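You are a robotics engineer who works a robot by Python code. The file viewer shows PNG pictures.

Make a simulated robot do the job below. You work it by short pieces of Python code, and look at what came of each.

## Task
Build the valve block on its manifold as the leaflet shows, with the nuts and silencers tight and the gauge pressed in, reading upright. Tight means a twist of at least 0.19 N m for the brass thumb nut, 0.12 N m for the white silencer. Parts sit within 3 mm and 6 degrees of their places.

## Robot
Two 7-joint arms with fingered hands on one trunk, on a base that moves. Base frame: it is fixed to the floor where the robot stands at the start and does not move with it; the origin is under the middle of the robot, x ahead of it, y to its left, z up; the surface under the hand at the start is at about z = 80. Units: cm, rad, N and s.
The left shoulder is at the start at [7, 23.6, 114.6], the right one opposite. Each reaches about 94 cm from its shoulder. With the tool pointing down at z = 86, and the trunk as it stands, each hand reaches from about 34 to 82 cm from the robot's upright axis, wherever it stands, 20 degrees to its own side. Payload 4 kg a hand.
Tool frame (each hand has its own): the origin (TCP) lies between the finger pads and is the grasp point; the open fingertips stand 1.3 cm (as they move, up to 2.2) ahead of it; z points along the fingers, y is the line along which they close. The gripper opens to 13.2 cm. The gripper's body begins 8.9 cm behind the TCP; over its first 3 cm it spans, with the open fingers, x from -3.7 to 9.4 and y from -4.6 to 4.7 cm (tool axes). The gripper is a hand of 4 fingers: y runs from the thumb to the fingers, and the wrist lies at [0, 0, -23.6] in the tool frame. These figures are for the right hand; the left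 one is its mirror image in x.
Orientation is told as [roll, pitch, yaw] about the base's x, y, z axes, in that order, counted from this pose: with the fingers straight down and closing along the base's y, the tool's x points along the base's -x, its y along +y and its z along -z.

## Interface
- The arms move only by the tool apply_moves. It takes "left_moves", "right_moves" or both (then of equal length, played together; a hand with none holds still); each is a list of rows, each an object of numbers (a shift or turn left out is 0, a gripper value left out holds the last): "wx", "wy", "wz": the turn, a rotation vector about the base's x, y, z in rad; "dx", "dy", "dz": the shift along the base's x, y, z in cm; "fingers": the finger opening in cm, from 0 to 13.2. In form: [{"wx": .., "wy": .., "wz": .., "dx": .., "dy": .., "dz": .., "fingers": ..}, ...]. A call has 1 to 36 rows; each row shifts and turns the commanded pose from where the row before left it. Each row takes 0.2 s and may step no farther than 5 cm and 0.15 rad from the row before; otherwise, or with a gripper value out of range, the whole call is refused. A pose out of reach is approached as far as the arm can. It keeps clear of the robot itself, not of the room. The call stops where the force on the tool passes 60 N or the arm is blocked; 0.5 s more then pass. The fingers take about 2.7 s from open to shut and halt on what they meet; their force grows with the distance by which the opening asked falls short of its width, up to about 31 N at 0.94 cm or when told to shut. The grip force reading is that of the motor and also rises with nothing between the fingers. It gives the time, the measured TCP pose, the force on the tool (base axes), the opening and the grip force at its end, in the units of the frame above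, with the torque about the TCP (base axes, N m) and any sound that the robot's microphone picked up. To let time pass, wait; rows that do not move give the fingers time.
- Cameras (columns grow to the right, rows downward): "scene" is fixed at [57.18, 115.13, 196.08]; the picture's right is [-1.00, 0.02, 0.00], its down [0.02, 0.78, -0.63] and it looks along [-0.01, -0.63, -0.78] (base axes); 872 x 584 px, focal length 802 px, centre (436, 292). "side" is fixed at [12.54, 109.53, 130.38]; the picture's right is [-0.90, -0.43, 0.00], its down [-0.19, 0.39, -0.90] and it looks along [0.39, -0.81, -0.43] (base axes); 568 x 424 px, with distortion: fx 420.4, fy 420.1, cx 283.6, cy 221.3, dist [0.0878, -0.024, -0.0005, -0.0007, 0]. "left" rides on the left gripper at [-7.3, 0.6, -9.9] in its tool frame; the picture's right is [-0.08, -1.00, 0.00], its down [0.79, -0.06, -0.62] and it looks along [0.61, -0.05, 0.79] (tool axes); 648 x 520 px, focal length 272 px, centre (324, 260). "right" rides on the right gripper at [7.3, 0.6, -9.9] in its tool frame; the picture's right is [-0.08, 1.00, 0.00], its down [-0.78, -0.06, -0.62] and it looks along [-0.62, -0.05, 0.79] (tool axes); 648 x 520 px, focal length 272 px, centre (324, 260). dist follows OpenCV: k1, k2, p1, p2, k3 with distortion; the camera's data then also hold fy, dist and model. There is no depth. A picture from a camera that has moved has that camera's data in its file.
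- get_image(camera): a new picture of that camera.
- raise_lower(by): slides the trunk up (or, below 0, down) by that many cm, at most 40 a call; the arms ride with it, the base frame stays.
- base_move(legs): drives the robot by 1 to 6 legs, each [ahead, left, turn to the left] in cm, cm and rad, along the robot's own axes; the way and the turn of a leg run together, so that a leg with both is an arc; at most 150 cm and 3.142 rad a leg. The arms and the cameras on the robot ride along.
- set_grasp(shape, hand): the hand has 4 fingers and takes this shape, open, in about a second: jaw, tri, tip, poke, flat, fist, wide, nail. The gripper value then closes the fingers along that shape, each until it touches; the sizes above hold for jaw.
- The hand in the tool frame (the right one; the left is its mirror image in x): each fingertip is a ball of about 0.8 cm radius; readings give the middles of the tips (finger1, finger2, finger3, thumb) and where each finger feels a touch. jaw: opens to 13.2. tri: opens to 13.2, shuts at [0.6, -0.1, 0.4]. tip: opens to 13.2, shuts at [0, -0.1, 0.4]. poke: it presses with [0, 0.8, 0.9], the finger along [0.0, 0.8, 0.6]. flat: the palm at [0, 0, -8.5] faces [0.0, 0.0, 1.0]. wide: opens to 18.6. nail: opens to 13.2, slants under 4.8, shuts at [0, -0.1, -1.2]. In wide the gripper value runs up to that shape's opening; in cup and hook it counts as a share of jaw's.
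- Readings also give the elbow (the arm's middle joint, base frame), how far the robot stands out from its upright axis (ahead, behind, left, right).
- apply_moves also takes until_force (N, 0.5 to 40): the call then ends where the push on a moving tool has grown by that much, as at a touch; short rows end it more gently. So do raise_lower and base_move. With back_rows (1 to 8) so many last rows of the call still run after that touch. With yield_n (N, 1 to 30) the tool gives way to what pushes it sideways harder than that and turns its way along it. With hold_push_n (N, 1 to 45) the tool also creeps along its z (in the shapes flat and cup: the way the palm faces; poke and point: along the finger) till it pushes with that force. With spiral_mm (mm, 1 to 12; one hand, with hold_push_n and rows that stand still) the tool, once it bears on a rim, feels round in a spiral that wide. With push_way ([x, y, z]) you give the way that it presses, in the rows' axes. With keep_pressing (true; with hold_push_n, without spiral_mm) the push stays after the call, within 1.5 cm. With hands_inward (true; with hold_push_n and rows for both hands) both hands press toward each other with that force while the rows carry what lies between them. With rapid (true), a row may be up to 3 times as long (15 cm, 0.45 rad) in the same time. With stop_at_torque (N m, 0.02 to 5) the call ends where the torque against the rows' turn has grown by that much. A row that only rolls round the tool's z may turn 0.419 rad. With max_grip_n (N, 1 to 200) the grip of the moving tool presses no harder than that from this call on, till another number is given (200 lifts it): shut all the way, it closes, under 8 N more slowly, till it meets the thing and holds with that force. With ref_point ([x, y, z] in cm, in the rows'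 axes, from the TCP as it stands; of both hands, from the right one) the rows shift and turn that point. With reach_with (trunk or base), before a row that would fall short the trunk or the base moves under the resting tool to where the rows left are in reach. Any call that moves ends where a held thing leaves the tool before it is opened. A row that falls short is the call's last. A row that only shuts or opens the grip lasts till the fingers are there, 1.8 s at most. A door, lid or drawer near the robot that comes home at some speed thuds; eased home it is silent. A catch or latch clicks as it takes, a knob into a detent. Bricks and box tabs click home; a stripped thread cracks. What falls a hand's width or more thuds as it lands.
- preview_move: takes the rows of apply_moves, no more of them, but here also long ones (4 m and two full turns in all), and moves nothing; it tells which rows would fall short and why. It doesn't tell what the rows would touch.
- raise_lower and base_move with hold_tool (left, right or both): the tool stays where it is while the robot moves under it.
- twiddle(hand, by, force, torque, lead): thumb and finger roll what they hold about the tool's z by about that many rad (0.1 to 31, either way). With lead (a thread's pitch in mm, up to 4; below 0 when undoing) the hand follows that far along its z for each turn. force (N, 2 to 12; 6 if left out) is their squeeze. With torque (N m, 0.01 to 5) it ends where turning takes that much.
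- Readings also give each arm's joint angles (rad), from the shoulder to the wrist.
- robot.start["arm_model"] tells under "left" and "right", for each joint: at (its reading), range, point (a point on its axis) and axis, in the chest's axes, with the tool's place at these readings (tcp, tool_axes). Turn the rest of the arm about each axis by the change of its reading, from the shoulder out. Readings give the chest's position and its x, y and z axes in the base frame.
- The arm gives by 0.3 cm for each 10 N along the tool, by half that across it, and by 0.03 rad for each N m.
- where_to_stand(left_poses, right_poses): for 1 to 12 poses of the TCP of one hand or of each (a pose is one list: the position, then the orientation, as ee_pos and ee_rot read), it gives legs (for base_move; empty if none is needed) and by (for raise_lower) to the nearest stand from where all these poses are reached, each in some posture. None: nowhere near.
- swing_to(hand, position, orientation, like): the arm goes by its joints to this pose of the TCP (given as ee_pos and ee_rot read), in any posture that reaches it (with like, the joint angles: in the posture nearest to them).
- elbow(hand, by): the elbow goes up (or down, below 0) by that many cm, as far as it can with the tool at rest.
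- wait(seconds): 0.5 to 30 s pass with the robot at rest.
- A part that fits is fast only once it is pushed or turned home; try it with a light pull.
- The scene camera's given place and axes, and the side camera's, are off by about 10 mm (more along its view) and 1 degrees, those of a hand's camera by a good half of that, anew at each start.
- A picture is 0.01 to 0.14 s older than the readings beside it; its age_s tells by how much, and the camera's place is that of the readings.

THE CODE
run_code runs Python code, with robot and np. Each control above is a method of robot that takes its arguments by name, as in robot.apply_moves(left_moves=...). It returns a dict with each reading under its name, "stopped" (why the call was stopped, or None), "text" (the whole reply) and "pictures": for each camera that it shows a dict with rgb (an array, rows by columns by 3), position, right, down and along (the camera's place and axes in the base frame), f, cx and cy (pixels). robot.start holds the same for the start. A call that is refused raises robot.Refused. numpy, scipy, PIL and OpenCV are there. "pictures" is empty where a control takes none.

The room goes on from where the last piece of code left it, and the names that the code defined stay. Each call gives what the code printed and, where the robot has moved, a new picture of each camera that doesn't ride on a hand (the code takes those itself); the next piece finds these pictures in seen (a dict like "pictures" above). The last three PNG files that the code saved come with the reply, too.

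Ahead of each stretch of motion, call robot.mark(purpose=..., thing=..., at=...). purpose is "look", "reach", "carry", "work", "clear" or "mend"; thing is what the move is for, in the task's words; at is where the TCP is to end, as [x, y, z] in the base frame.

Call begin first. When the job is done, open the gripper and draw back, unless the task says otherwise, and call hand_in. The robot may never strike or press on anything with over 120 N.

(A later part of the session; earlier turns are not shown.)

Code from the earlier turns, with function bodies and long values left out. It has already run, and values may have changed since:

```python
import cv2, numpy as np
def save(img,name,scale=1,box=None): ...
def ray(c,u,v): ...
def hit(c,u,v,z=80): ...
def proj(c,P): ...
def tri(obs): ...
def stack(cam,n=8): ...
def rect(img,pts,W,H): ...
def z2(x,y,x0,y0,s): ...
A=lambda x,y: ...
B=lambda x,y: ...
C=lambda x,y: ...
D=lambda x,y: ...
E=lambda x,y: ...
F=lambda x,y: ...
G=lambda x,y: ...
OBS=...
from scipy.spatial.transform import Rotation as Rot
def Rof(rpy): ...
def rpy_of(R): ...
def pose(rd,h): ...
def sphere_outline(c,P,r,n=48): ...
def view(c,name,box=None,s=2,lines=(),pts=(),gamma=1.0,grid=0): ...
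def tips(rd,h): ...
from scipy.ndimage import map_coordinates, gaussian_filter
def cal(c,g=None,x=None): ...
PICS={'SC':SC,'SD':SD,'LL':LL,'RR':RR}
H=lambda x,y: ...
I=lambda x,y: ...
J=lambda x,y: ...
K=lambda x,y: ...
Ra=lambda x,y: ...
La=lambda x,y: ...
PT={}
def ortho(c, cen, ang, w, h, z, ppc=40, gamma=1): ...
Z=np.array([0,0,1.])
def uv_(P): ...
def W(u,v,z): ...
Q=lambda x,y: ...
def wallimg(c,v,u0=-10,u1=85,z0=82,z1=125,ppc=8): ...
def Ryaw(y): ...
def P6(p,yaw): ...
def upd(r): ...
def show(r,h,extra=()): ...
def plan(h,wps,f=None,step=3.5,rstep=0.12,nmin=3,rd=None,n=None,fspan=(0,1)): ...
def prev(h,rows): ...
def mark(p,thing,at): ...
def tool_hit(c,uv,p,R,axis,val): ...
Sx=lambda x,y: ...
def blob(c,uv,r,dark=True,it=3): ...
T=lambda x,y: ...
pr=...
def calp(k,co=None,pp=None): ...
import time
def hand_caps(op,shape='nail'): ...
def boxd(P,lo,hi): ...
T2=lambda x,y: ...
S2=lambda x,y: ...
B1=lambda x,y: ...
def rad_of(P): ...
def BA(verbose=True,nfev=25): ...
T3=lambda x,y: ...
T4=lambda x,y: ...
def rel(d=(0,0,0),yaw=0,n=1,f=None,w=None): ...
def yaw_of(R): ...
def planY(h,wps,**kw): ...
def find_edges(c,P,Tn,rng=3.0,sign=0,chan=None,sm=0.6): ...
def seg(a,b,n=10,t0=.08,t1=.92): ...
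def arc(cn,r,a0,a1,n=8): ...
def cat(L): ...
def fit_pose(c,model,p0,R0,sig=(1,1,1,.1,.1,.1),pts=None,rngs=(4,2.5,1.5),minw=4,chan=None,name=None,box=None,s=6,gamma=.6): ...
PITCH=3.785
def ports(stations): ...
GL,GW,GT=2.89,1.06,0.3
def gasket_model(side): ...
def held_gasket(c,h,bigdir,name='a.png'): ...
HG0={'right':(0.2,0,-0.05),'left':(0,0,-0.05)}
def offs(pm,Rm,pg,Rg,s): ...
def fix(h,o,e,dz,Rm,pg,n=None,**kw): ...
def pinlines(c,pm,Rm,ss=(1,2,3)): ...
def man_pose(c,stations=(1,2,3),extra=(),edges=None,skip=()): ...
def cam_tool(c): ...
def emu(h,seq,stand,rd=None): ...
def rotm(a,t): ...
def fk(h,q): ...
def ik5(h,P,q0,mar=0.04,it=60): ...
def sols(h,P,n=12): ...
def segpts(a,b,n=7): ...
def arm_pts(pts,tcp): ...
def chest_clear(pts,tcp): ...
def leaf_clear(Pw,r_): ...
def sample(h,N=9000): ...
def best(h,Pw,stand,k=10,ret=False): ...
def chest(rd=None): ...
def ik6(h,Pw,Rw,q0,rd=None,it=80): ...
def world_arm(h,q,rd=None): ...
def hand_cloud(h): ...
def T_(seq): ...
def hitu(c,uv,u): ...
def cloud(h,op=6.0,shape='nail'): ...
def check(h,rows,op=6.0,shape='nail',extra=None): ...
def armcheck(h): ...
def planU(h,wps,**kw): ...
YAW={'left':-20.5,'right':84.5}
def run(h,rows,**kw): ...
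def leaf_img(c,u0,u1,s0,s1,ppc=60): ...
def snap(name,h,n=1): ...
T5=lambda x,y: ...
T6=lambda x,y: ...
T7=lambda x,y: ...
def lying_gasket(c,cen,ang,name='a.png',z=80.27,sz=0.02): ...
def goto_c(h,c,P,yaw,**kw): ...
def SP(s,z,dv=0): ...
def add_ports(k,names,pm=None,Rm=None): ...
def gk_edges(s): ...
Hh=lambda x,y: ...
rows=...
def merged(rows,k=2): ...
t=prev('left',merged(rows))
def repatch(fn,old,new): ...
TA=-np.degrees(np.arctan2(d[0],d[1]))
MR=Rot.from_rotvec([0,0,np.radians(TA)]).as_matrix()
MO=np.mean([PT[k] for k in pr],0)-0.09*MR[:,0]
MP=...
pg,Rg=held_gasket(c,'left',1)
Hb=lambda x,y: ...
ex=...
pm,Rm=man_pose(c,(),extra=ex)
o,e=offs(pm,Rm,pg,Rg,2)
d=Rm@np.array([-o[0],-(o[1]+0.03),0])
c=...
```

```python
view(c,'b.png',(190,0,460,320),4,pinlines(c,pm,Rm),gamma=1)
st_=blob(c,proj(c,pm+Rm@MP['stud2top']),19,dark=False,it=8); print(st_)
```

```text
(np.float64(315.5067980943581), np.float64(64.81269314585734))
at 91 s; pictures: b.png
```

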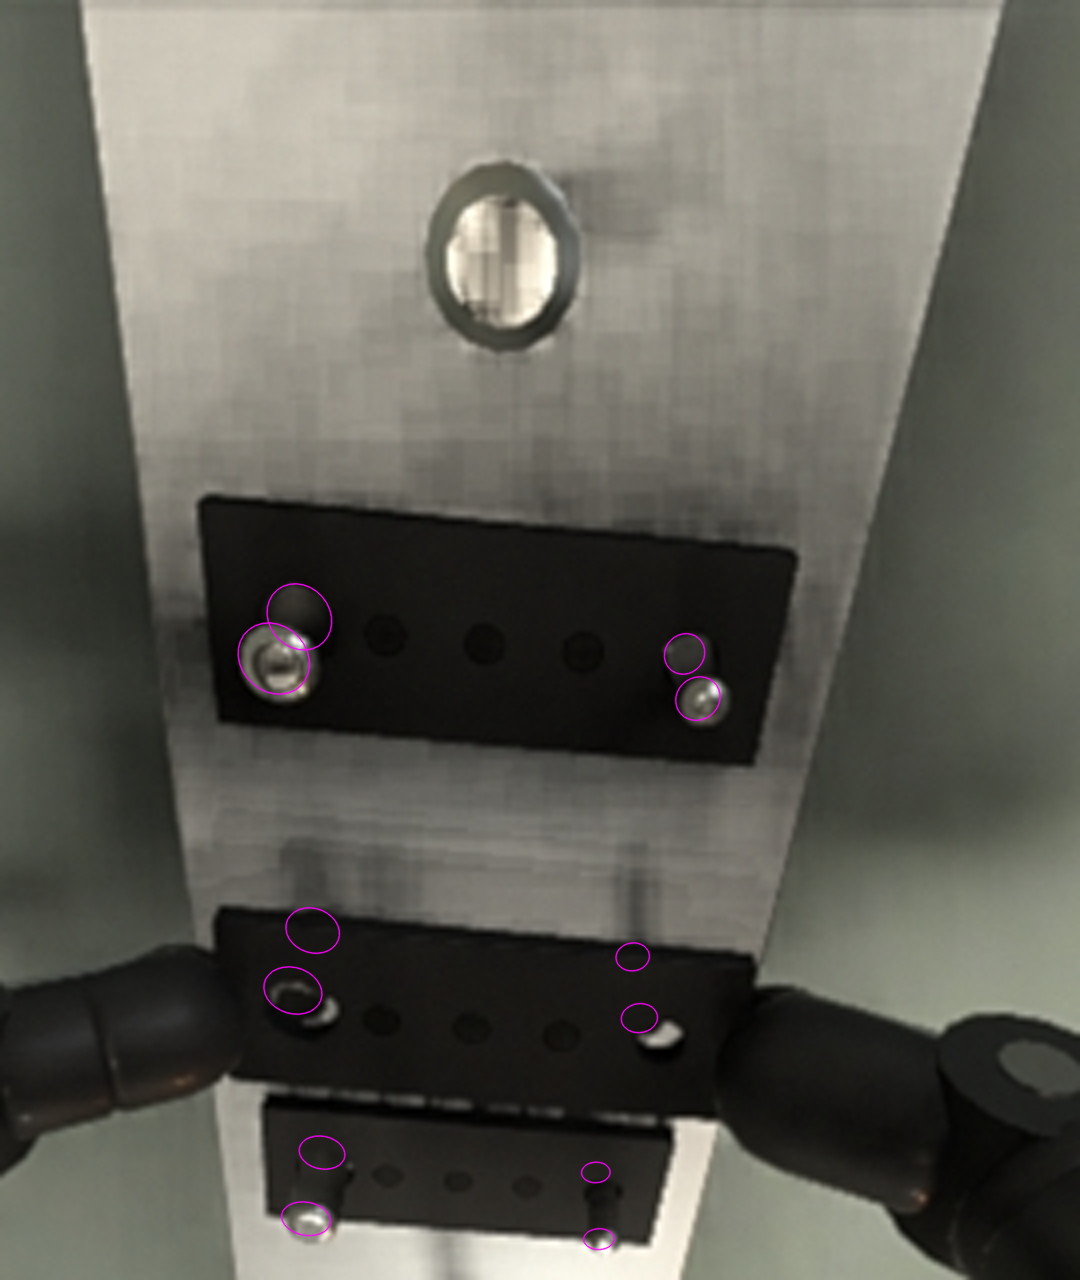

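```python
ex=[(MP['stud2top'],Hb(502,261)),(np.array([2,-PITCH,1.42]),Hb(279,667)),(np.array([-2,-PITCH,1.42]),Hb(704,702)),(np.array([2,PITCH,1.42]),Hb(310,1225))]
pm,Rm=man_pose(c,(),extra=ex); pg,Rg=held_gasket(c,'left',1,None); o,e=offs(pm,Rm,pg,Rg,2)
for sx in(2,-2): print(sx,Rm.T@(pg+Rg@np.array([sx,0,-GT])-pm))
d=Rm@np.array([-o[0]*0.85,-o[1]*0.8,0]); print(d)
if np.abs(o[:2]).max()<0.3:
    r=run('left',rel(d+[0,0,0.03],n=2)+rel((0,0,-1.8),n=10),until_force=4)
    c=snap('L20','left'); view(c,'a.png',(220,200,430,310),7,gamma=.6)
```

```text
manifold fit 4 rms 0.94 shift [-0.02 -0.11 -0.03] rot deg [ 0.17 -0.04 -0.06]
gasket rms 1.28 in tool [ 0.21 -0.04 -0.31]
offset v,u,z [-0.15 -0.22  2.07] rot deg (v,u,z) [ 6.82 -5.47 -3.92]
2 [ 1.86 -0.33  1.95]
-2 [-2.11 -0.04  1.59]
[0.15 0.16 0.  ]
stopped: stopped in row 6 (left hand): the force on the tool changed by as much as was asked; the commanded pose now lies on the row's line, as far along as the tool got t 92.8 | ee_pos=[39.35, 4.04, 84.61] ee_rot=[0.001, 0.001, -1.691] wrist_force=[-1.1, 0.5, 0.9] ft_torque=[0.0, -0.03, -0.02] opening=5.1 gripper_force=5.9 joint angles=[1.396, -0.145, -2.196, 1.888, -1.045, -0.347, -2.478] elbow=[59.2, 18.57, 130.24]
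  > left_touch: [-, [-0.07, 2.83, -0.14], -, [-0.04, -2.9, -0.24]]
  > left joints allow a turn about the tool's z of: [0.698, -5.585]
  > stopped in row 6 (left hand): the force on the tool changed by as much as was asked; the commanded pose now lies on the row's line, as far along as the tool got
at 93 s; pictures: scene, side, a.png
```

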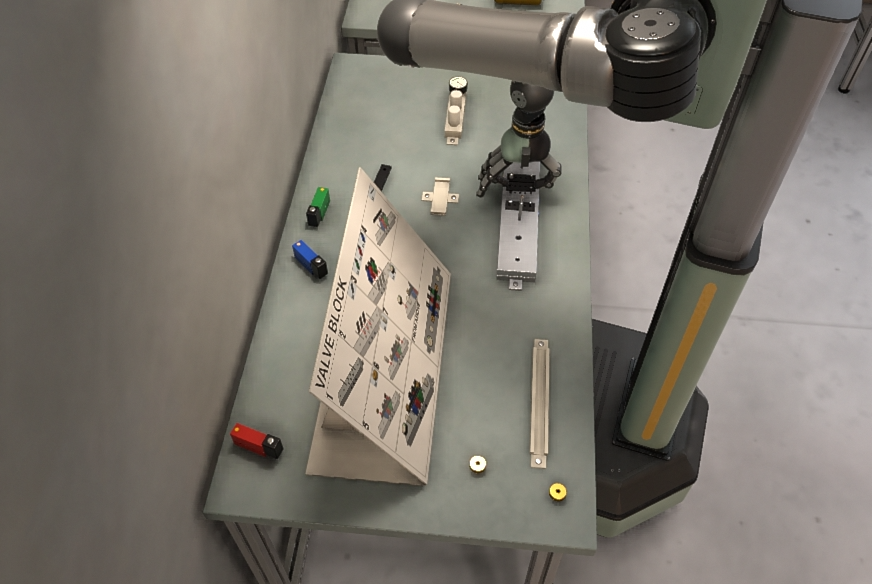

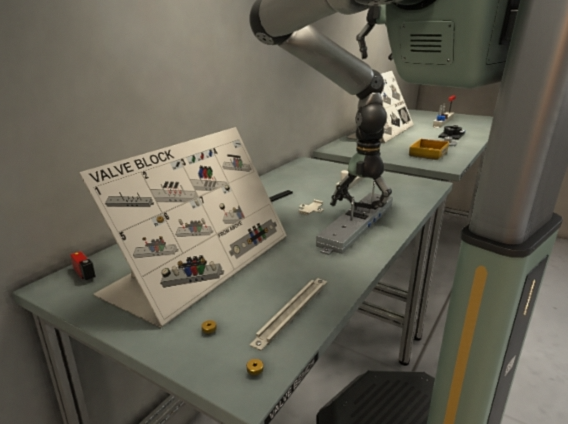

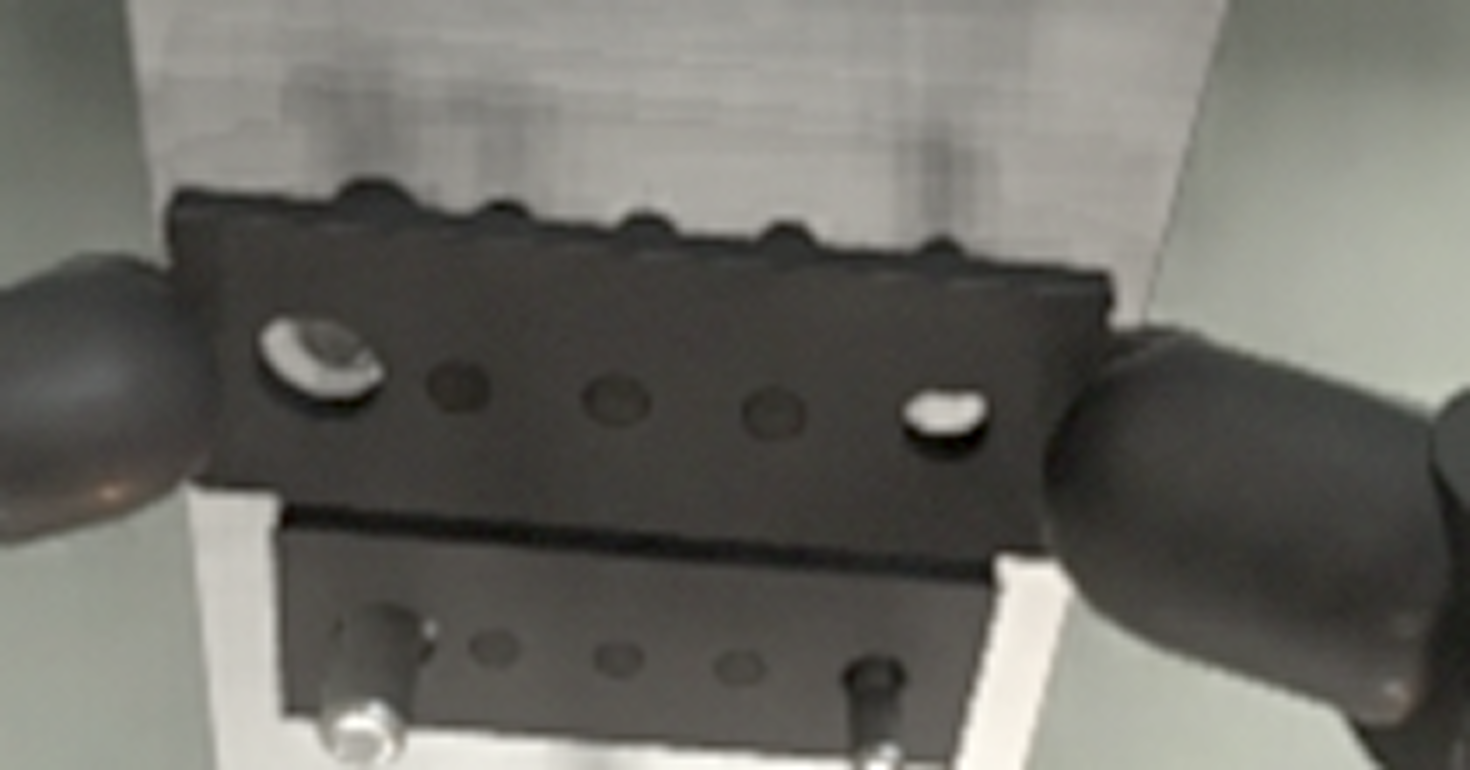

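```python
HG0['left']=(0.31,0,-.12); c18=cal(PICS['L18']); pg18,Rg18=held_gasket(c18,'left',1,None)
def carry(pg,Rg,c0,c1):
    p0,R0=pose(c0['rd'],c0['g']); p1,R1_=pose(c1['rd'],c1['g']); Tm=R1_@R0.T; return p1+Tm@(pg-p0),Tm@Rg
c=cal(PICS['L20']); pg,Rg=carry(pg18,Rg18,c18,c)
for sx,q in((2,(335,339)),(-2,(945,379))):
    Pb=pg+Rg@np.array([sx,0,-GT]); Pp_=hit(c,*Hh(*q),Pb[2]); print(sx,'pin minus hole (v,u)',MR.T@(Pp_-Pb),'z',Pb[2])
view(c,'b.png',(190,0,460,320),4,pinlines(c,pm,Rm),gamma=1)
view(c,'a.png',(220,200,430,310),7,[proj(c,pg+arc((sx,0,z_),r_,0,360,40)[0]@Rg.T) for sx,r_ in((2,.405),(-2,.28)) for z_ in(0,-GT)],gamma=.6)
```

```text
gasket rms 0.53 in tool [ 0.31  0.   -0.12]
2 pin minus hole (v,u) [-0.06 -0.01  0.  ] z 84.43457379693722
-2 pin minus hole (v,u) [ 0.01 -0.14  0.  ] z 84.52200356763228
at 93 s; pictures: b.png, a.png
```

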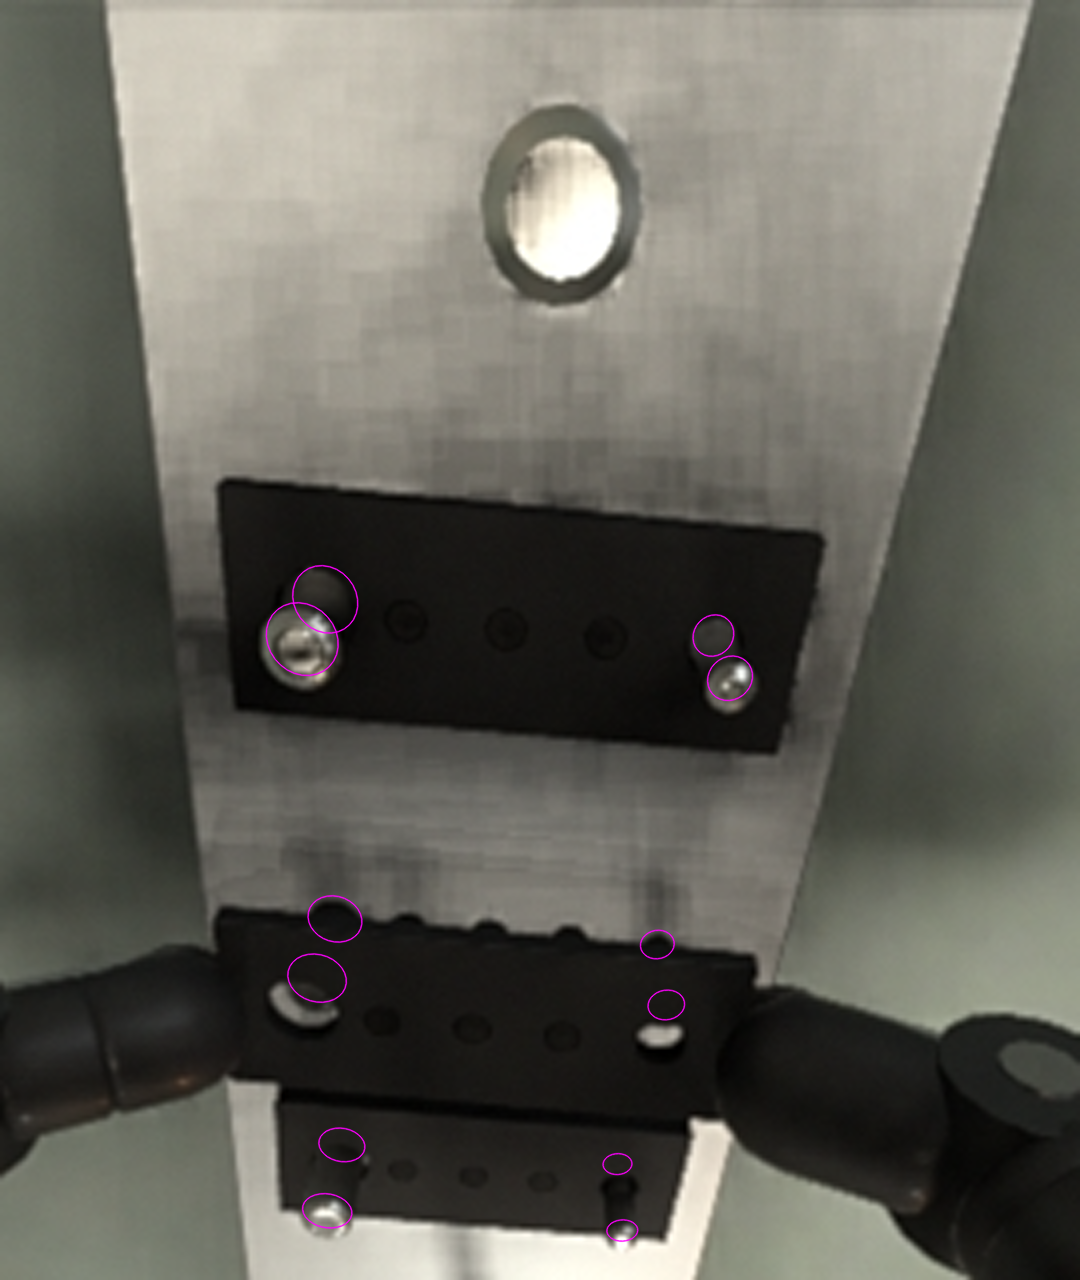

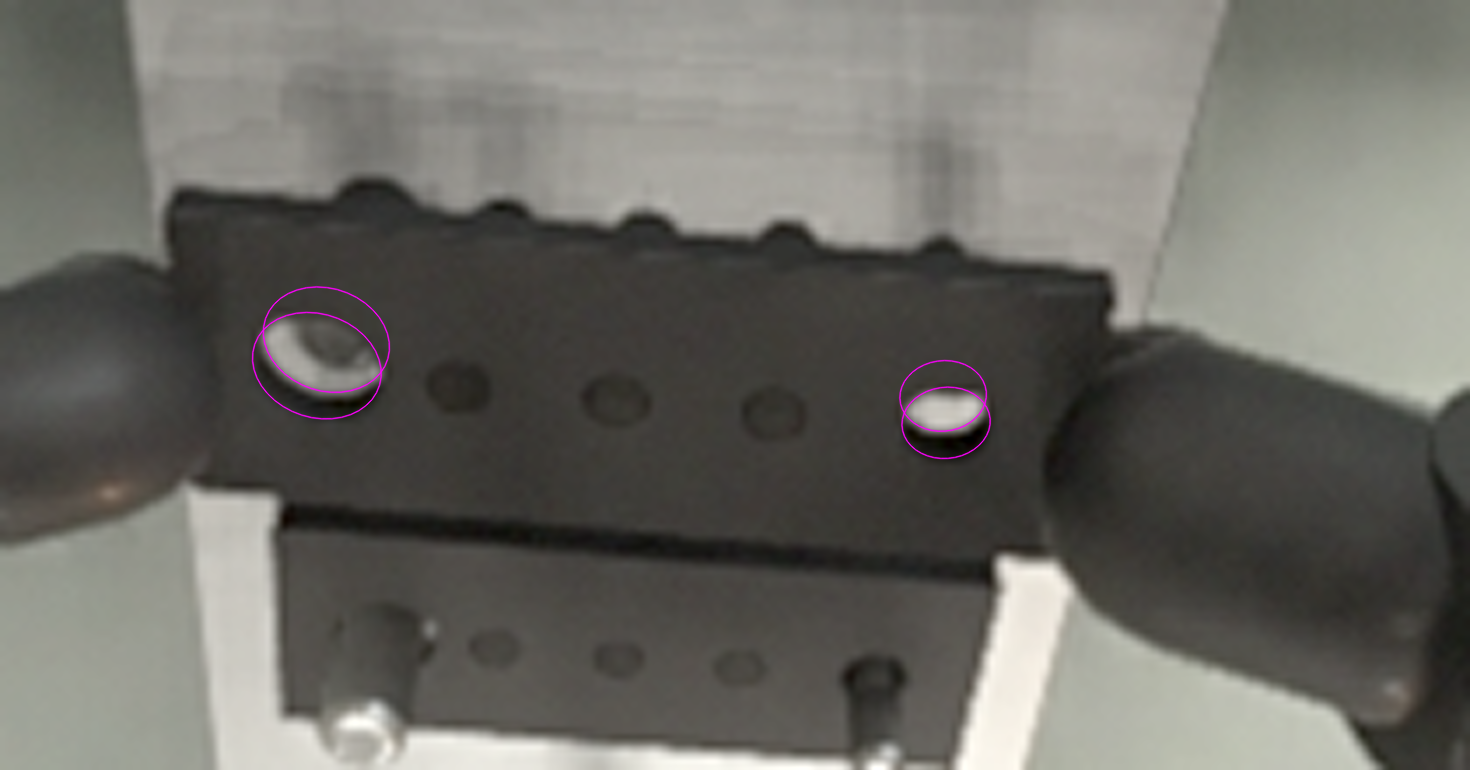

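```python
d=MR@np.array([-0.06,-0.04,0])
r=run('left',rel(d,n=1)+rel((0,0,-1.7),n=11),until_force=4.5)
c=snap('L21','left'); view(c,'a.png',(220,200,430,310),7,gamma=.6)
```

```text
stopped: stopped in row 4 (left hand): the force on the tool changed by as much as was asked; the commanded pose now lies on the row's line, as far along as the tool got t 94.1 | ee_pos=[39.24, 4.12, 84.59] ee_rot=[0.002, 0.001, -1.693] wrist_force=[-0.4, -3.0, 1.3] ft_torque=[-0.05, -0.03, -0.04] opening=5.1 gripper_force=5.9 joint angles=[1.395, -0.145, -2.196, 1.892, -1.045, -0.351, -2.477] elbow=[59.42, 18.31, 130.19]
  > left_touch: [-, [0.04, 2.82, -0.08], -, [-0.07, -2.84, -0.2]]
  > left joints allow a turn about the tool's z of: [0.698, -5.585]
  > stopped in row 4 (left hand): the force on the tool changed by as much as was asked; the commanded pose now lies on the row's line, as far along as the tool got
at 94 s; pictures: scene, side, a.png
```

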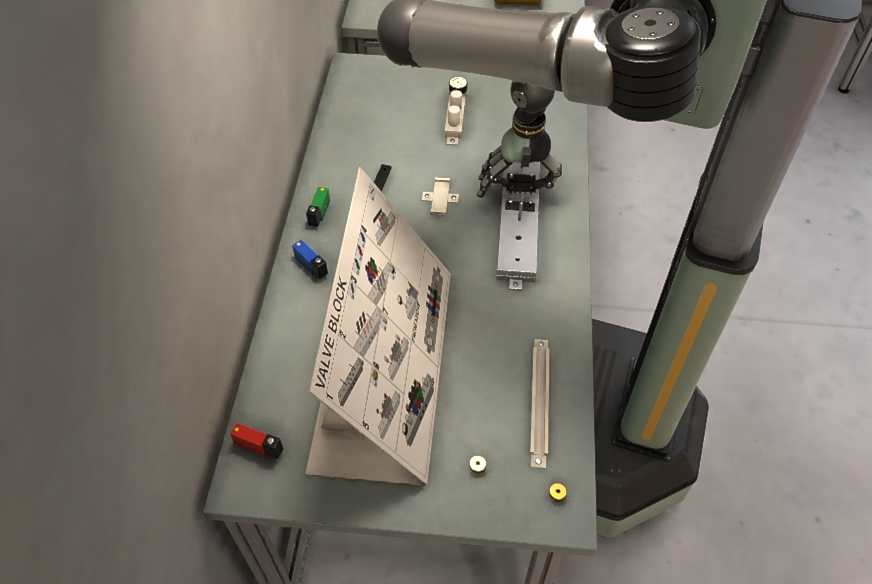

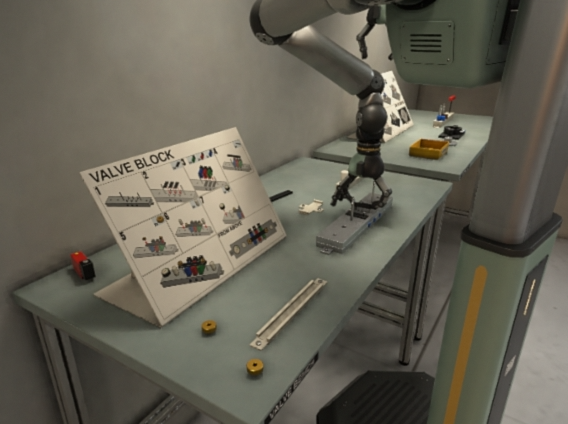

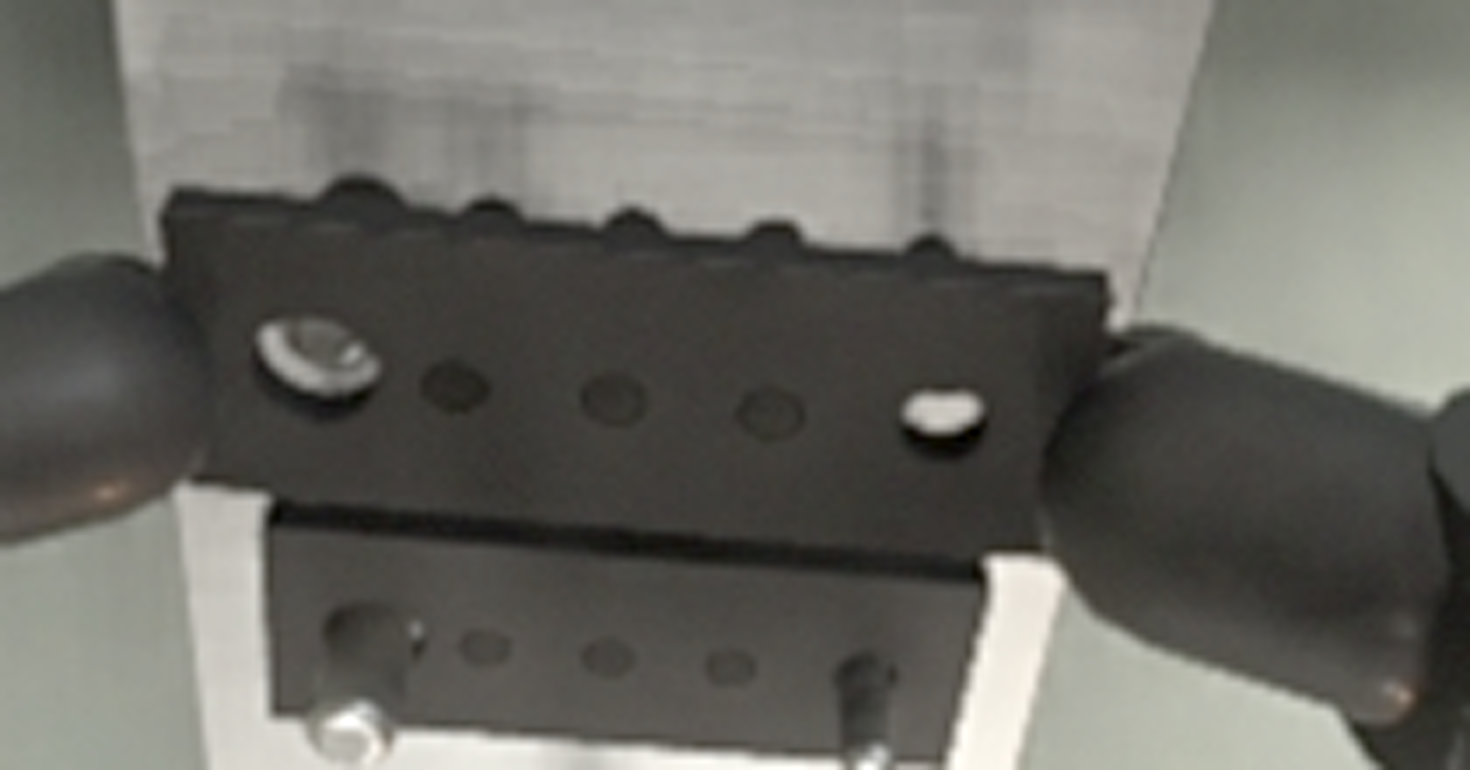

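```python
d=MR@np.array([0,-0.15,0])
r=run('left',rel(d+[0,0,-0.05],n=2)+rel((0,0,-1.65),n=11),until_force=6)
c=snap('L22','left'); view(c,'a.png',(220,200,430,310),7,gamma=.6)
```

```text
stopped: stopped in row 13 (left hand): the force on the tool changed by as much as was asked; the commanded pose now lies on the row's line, as far along as the tool got t 97.4 | ee_pos=[39.27, 3.96, 83.16] ee_rot=[0.002, 0.001, -1.693] wrist_force=[0.8, 0.1, 2.1] ft_torque=[-0.02, -0.11, 0.01] opening=5.05 gripper_force=6.1 joint angles=[1.367, -0.155, -2.22, 1.85, -1.025, -0.361, -2.503] elbow=[58.67, 18.16, 129.06]
  > left_touch: [-, [0.02, 2.9, -0.09], -, [-0.14, -2.87, -0.16]]
  > left joints allow a turn about the tool's z of: [0.698, -5.585]
  > stopped in row 13 (left hand): the force on the tool changed by as much as was asked; the commanded pose now lies on the row's line, as far along as the tool got
at 97 s; pictures: scene, side, a.png
```

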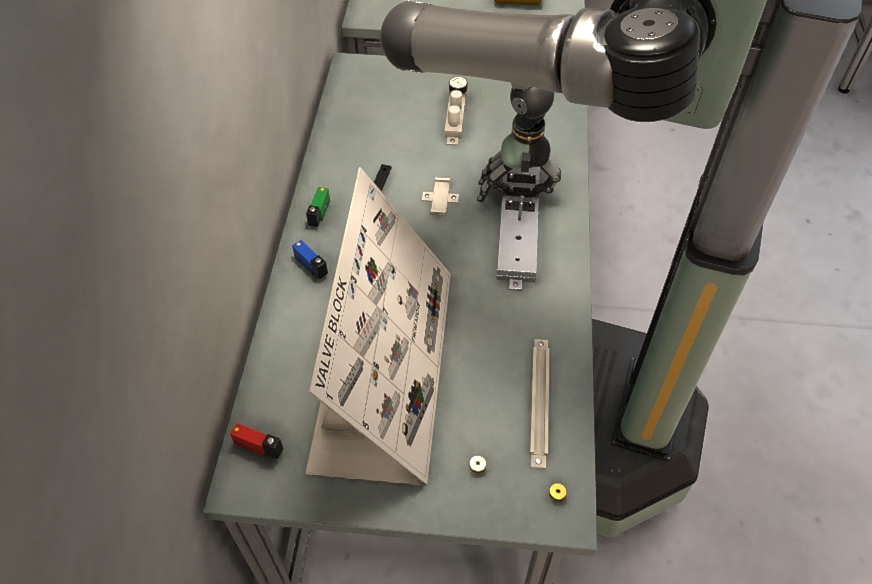

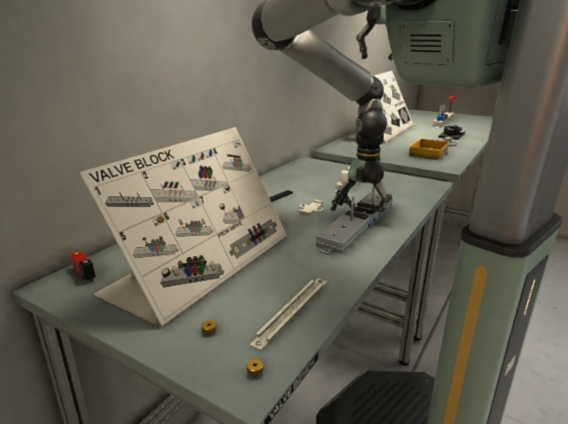

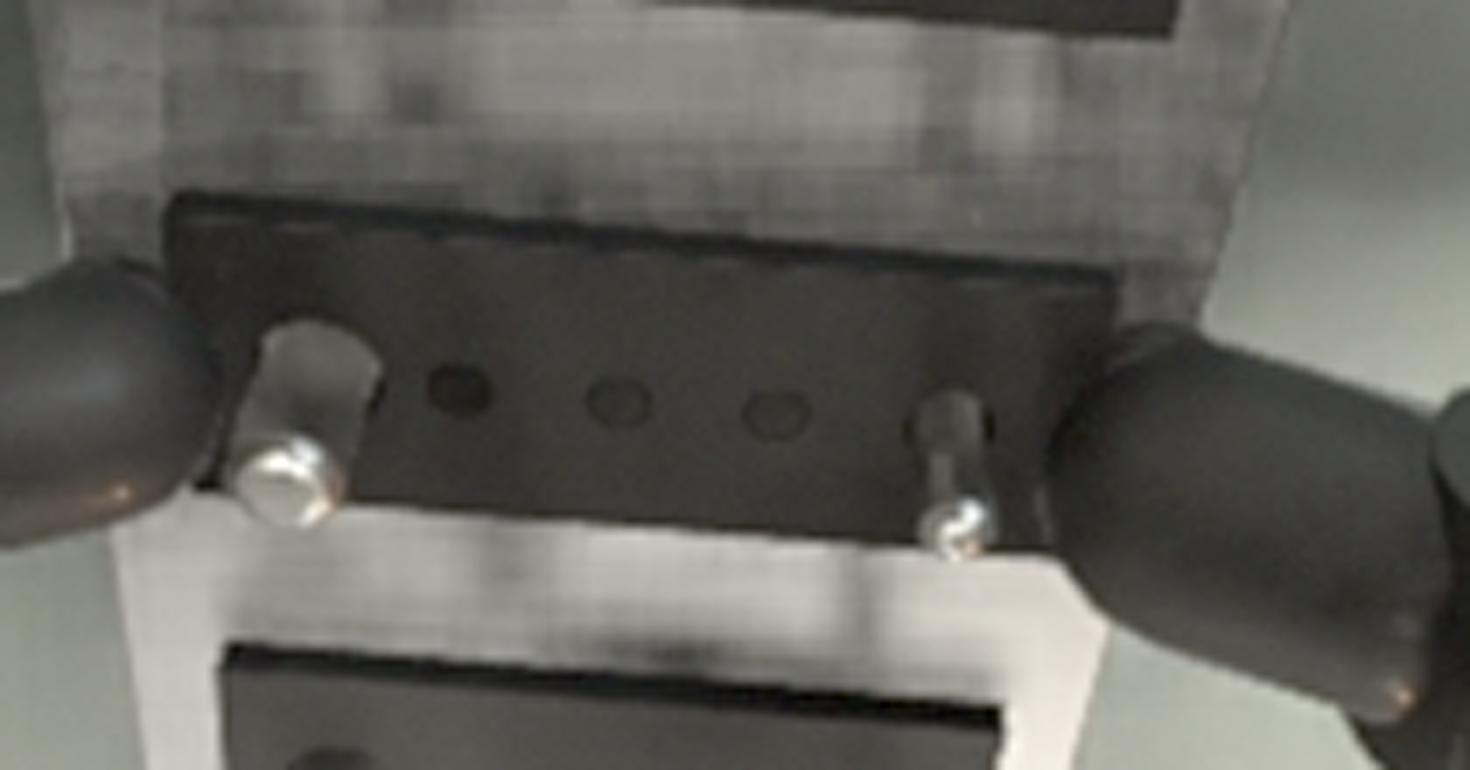

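```python
mark('clear','gasket',SP(2,92))
r=run('left',rel((0,0,0.0),f=5.7)+rel((0,0,0.3),f=6.2)+rel((0,0,0.9),f=6.6)+rel((0,0,1.8),f=6.6)+rel((0,0,6.5),n=3))
c=snap('L23','left'); view(c,'a.png',(220,40,420,280),5,gamma=.8)
l13=cal(PICS['L13']); Hc=lambda x,y:z2(x,y,385,110,9)
b1,b2=hit(l13,*Hc(110,750),80),hit(l13,*Hc(440,288),80); print('bottom edge',b1,b2,np.linalg.norm(b1-b2))
ex_=(b2-b1)/np.linalg.norm(b2-b1); ey_=np.cross(Z,ex_)
def onplane(c,uv,P0,n):
    d=ray(c,*uv); return c['position']+d*((P0-c['position'])@n)/(d@n)
Fm=np.stack([ex_,ey_,Z],1)
for nm,q in {'top a':(180,888),'top b':(560,393)}.items(): print(nm,Fm.T@(onplane(l13,Hc(*q),b1,ey_)-b1))
for zz in(83.5,83.6): print([Fm.T@(hit(l13,*Hc(*q),zz)-b1) for q in[(180,888),(338,972),(722,497),(299,880)]])
for zz in(84.3,84.4): print([Fm.T@(hit(l13,*Hc(*q),zz)-b1) for q in[(790,172),(958,272),(765,503),(612,412),(800,350)]])
print([Fm.T@(onplane(l13,Hc(*q),b1+ey_*-0.1,ey_)-b1) for q in[(645,85),(485,305),(790,172),(612,412)]])
```

```text
stopped: None t 100.3 | ee_pos=[39.24, 4.1, 92.57] ee_rot=[-0.001, 0.001, -1.691] wrist_force=[0.0, -1.3, 0.3] ft_torque=[-0.03, -0.03, -0.02] opening=6.56 gripper_force=0.2 joint angles=[1.548, -0.117, -2.04, 2.063, -1.161, -0.236, -2.34] elbow=[60.42, 18.54, 135.68]
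  > left joints allow a turn about the tool's z of: [0.698, -5.411]
bottom edge [88.91 54.1  80.  ] [83.72 56.42 80.  ] 5.690161539071167
top a [ 0.02 -0.    3.52]
top b [ 5.67 -0.    3.57]
[array([ 0.01, -0.01,  3.5 ]), array([-0.02, -2.12,  3.5 ]), array([ 5.63, -2.06,  3.5 ]), array([ 0.65, -1.06,  3.5 ])]
[array([0.04, 0.04, 3.6 ]), array([ 0.01, -2.06,  3.6 ]), array([ 5.64, -2.  ,  3.6 ]), array([ 0.68, -1.  ,  3.6 ])]
[array([ 7.98, -0.09,  4.3 ]), array([ 8.05, -1.97,  4.3 ]), array([ 5.82, -1.97,  4.3 ]), array([ 5.8 , -0.15,  4.3 ]), array([ 6.95, -1.25,  4.3 ])]
[array([ 7.98, -0.03,  4.4 ]), array([ 8.04, -1.91,  4.4 ]), array([ 5.82, -1.91,  4.4 ]), array([ 5.8, -0.1,  4.4]), array([ 6.95, -1.19,  4.4 ])]
[array([ 8.05, -0.1 ,  0.92]), array([ 5.82, -0.1 ,  0.92]), array([ 7.98, -0.1 ,  4.28]), array([ 5.8, -0.1,  4.4])]
at 100 s; pictures: scene, side, a.png
```

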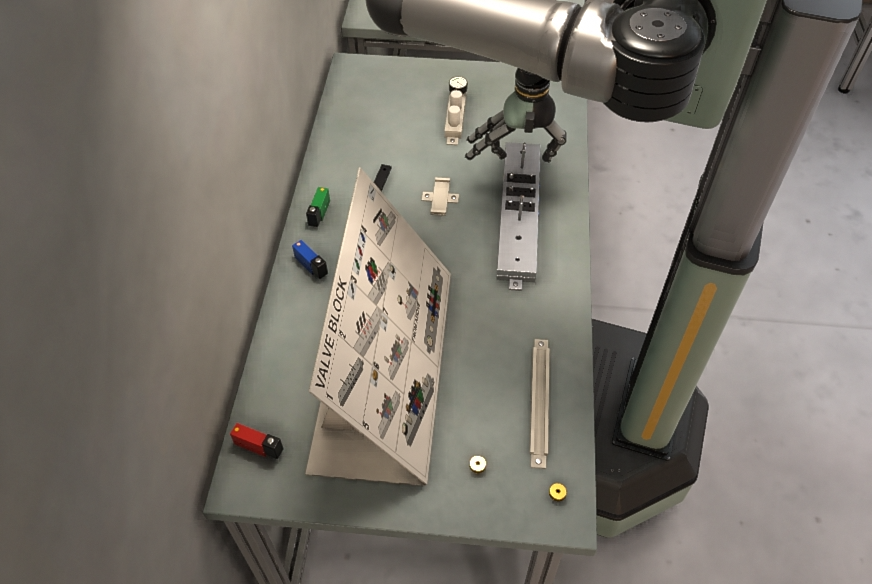

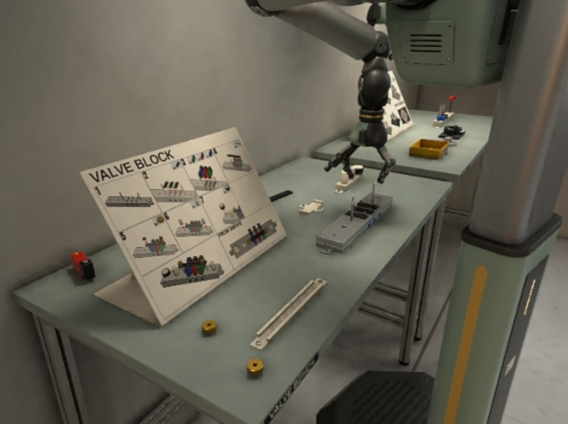

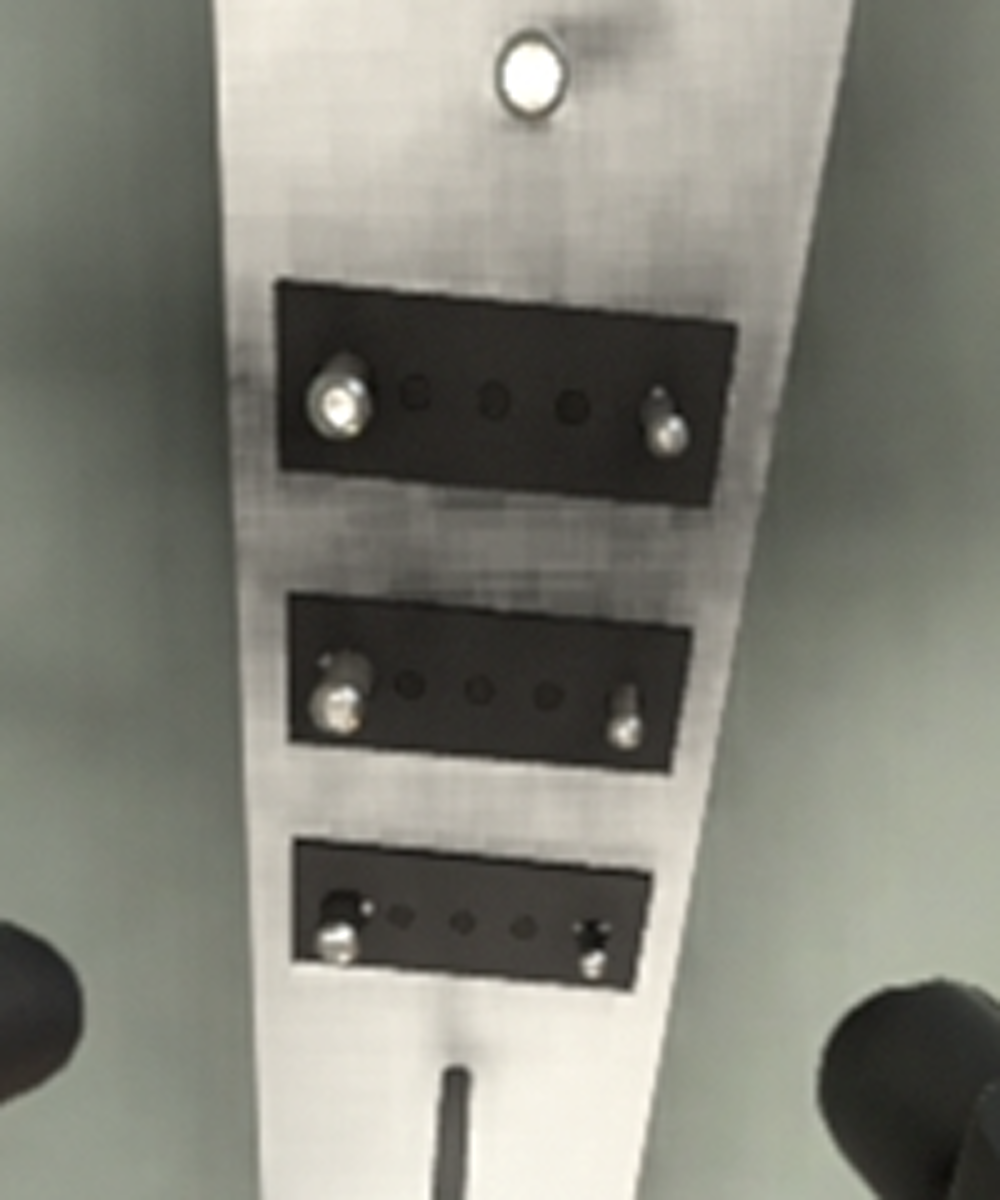

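```python
def valve_guess(n):
    y,s=PT[n+'_y'],PT[n+'_s']; d=(s-y)[:2]; a=np.arctan2(d[1],d[0]); e=np.array([np.cos(a),np.sin(a),0]); o=(y+s)/2-0.9*e; o[2]=80; return o,np.degrees(a)
for n in('blue','red','green'): print(n,valve_guess(n),uv_(valve_guess(n)[0]))
vo,va=valve_guess('blue'); e=np.array([np.cos(np.radians(va)),np.sin(np.radians(va)),0]); gc=vo+1.135*e
rows=planU('left',[(W(8,55,99),-45),(W(14,71,100),10),(W(24,76,96),36),(gc+[0,0,11],va-90)],f=10.0,step=3.6,rstep=0.135)
o_=check('left',rows,11,'tip'); t=prev('left',rows)
if 'every row' in t and o_['leaf'][0]>2 and o_['wall'][0]>1.2:
    mark('reach','blue valve',gc+[0,0,3.5])
    upd(robot.set_grasp(shape='tip',hand='left'))
    r=run('left',rows); print(r['left_fingertips']); armcheck('left'); time.sleep(0.8)
    c=snap('L24','left'); view(c,'a.png',None,2,[],[proj(c,PT[k]) for k in ['blue_y','blue_s','green_y','green_s']],gamma=.8)
```

```text
blue (array([80.57, 18.71, 80.  ]), np.float64(131.06298201477105)) [28.05 77.82 80.  ]
red (array([86.74, 56.32, 80.  ]), np.float64(155.77497762809756)) [66.13 79.51 80.  ]
green (array([78.94,  5.15, 80.  ]), np.float64(77.42282422115348)) [14.39 77.79 80.  ]
clear {'leaf': (2.5, 22), 'wall': (2.0, 21), 'stud': (5.8, 3), 'man': (8.7, 1)}
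22 rows: every row is in reach
left fingertips at the last pose, as now bent (base frame): [[74.8, 28.7, 92.2], [77.1, 22.6, 90.9], [71.4, 25.7, 92.2], [82.6, 16.4, 91.1]]
stopped: None t 106.0 | ee_pos=[79.75, 19.63, 90.95] ee_rot=[-0.001, 0.0, 0.713] wrist_force=[0.4, -1.1, -0.1] ft_torque=[0.01, -0.01, 0.0] opening=10.07 gripper_force=0.0 joint angles=[1.548, 0.552, -2.044, 1.349, -1.087, 0.08, -1.246] elbow=[65.41, 40.92, 135.21]
  > left joints allow a turn about the tool's z of: [1.92, -4.363]
[[-2.3, 10.24, -1.27], [0.0, 5.75, 0.51], [2.3, 10.35, -1.2], [0.04, -5.89, 0.41]]
arm: leaf 9.7 wall 4.9 elbow [ 48.24  60.32 135.27] j5 [ 28.6   76.1  122.62]
at 106 s; pictures: scene, side, a.png
```

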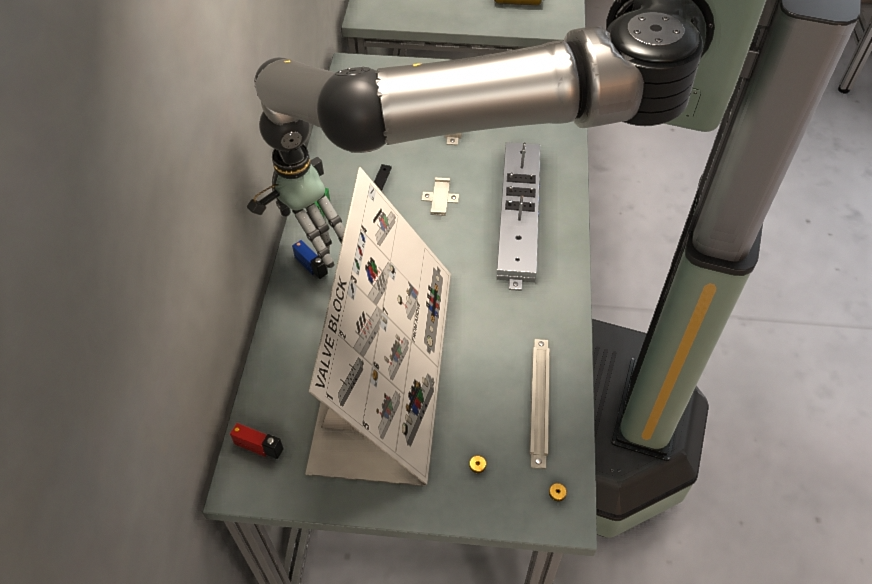

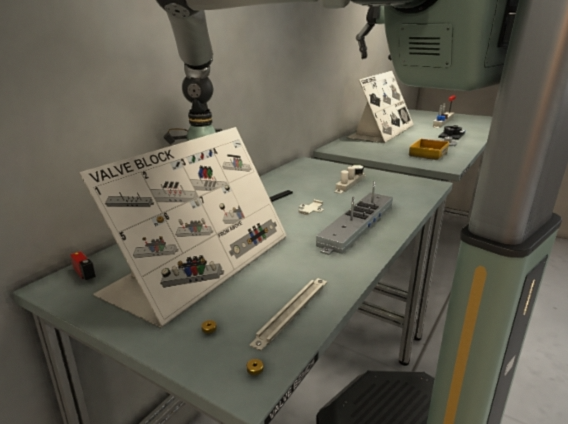

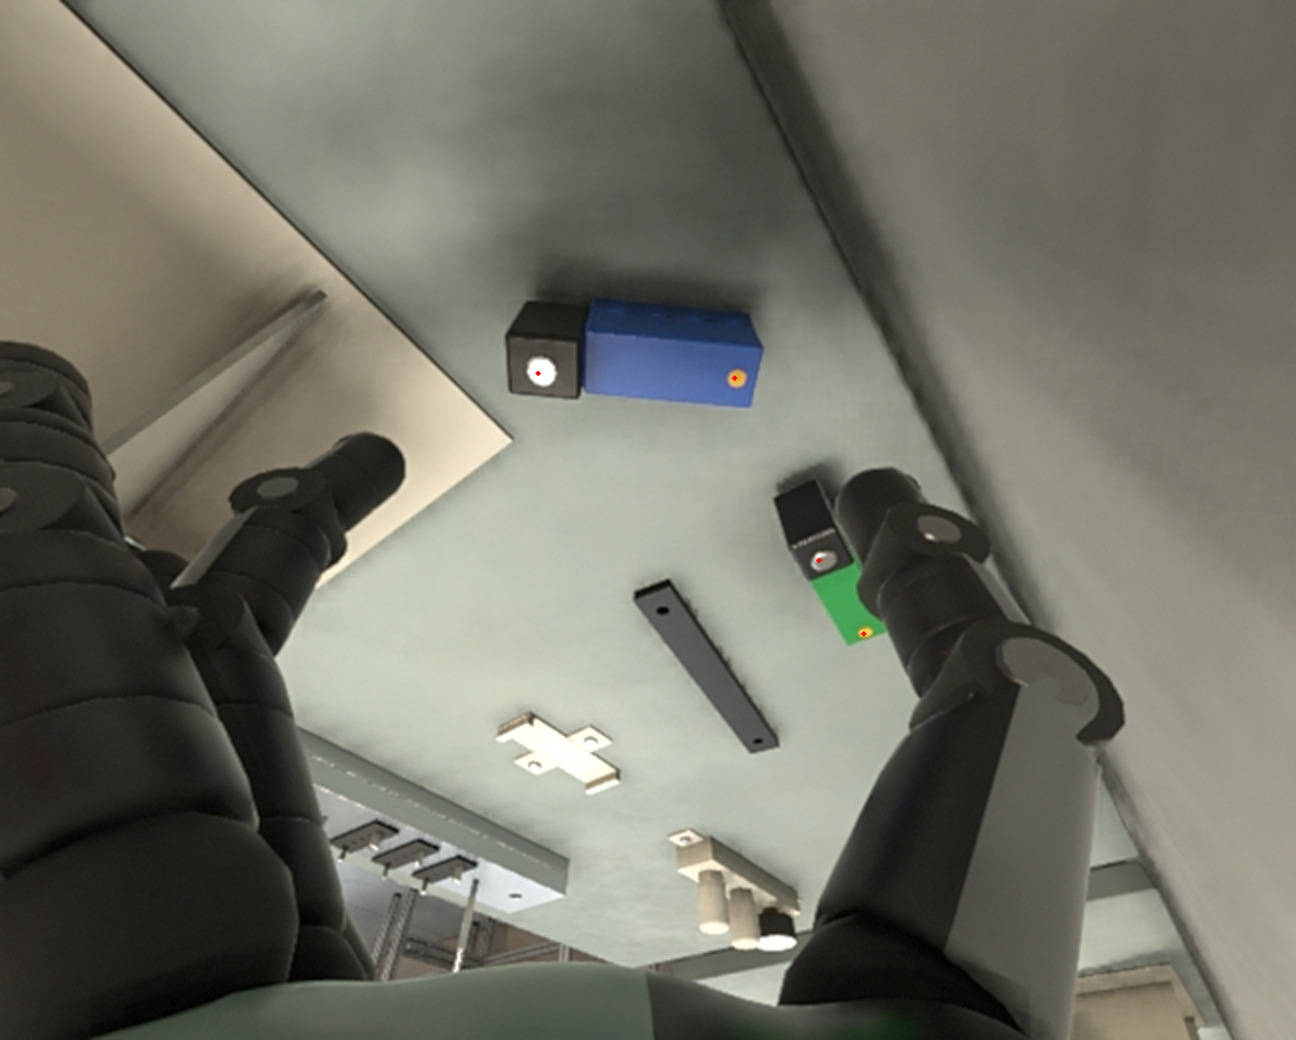

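```python
VD=dict(L=2.89,W=1.06,H=3.53,cx=5.15,cw=0.95,c0=0.9,c1=4.35)
def valve_model(s,held=False,d=None,bottom=True):
    d=d or VD; L_,W_,H_,cx,cw,c0,c1=[d[k] for k in('L','W','H','cx','cw','c0','c1')]
    M=[seg((-L_,-s*W_,H_),(L_,-s*W_,H_),12),seg((L_+.1,-s*cw,c1),(cx,-s*cw,c1),5,.15,.85),seg((L_,s*cw,c0),(cx,s*cw,c0),5,.25,.85),
       seg((-L_,s*W_,0),(-L_,s*W_,H_),6,.08,.9),seg((cx,s*cw,c0),(cx,s*cw,c1),6,.08,.9),seg((L_,s*W_,0),(L_,s*W_,c0),2,.25,.7)]
    if bottom: M.append(seg((-L_,s*W_,0),(L_,s*W_,0),14))
    if not held: M+=[seg((-L_,s*W_,H_),(-L_,-s*W_,H_),5,.15,.85),seg((cx,s*cw,c1),(cx,-s*cw,c1),5,.15,.85)]
    else: M+=[seg((cx,s*cw,c1),(cx,-s*cw,c1),3,.45,.9),seg((-L_,s*W_,H_),(-L_,-s*W_,H_),2,.7,.9)]
    return cat(M)
def find_edges(c,P,Tn,rng=3.0,sign=0,chan=None,sm=0.6):
    img=c['rgb'].astype(float); gs=[gaussian_filter(img[...,k],sm) for k in range(3)]
    a=proj(c,P); b=proj(c,P+0.02*Tn); t=b-a; t/=np.linalg.norm(t,axis=1)[:,None]; n=np.stack([-t[:,1],t[:,0]],1)
    s=np.arange(-rng-1,rng+1.01,0.1); out=[];w=[]
    for i in range(len(a)):
        pr_=np.array([np.mean([map_coordinates(g,[a[i,1]+s*n[i,1]+k*t[i,1],a[i,0]+s*n[i,0]+k*t[i,0]],order=1) for k in(-.7,0,.7)],0) for g in gs])
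        gr=np.sqrt(((pr_[:,10:]-pr_[:,:-10])**2).mean(0)); ss=s[5:-5]
        gr[np.abs(ss)>rng]=0; j=np.argmax(gr); m=(np.abs(ss-ss[j])<1.3); ww=np.clip(gr-0.4*gr[j],0,None)*m
        out.append(a[i]+n[i]*((ww*ss).sum()/max(ww.sum(),1e-9))); w.append(gr[j])
    return np.array(out),n,np.array(w)
def standing_valve(c,o,ang,name='a.png',sz=.03,s_=7,rngs=(6,3,2,1.5)):
    Rv=Rot.from_rotvec([0,0,np.radians(ang)]).as_matrix(); s=np.sign((c['position']-o)@Rv[:,1]); uv=proj(c,o+Rv@np.array([1.1,0,2])); hw=int(720/s_)
    pv,Rv,rms=fit_pose(c,valve_model(s),np.array([o[0],o[1],80.]),Rv,sig=(.5,.5,sz,.003,.003,.1),rngs=rngs,name=name,box=(uv[0]-hw,uv[1]-hw*.55,uv[0]+hw,uv[1]+hw*.6),s=s_,gamma=.7)
    ang=np.degrees(np.arctan2(Rv[1,0],Rv[0,0])); p,R=pose(c['rd'],c['g']); print('valve',pv,round(ang,2),'rms',round(rms,2),'grip point in tool',R.T@(pv+Rv@np.array([1.13,0,2.2])-p)); return pv,ang
c=cal(PICS['L24']); vo,va=standing_valve(c,vo,va,s_=9)
```

```text
valve [80.68 18.64 80.07] 129.78 rms 0.56 grip point in tool [-0.07 -0.12  8.73]
at 106 s; pictures: a.png
```

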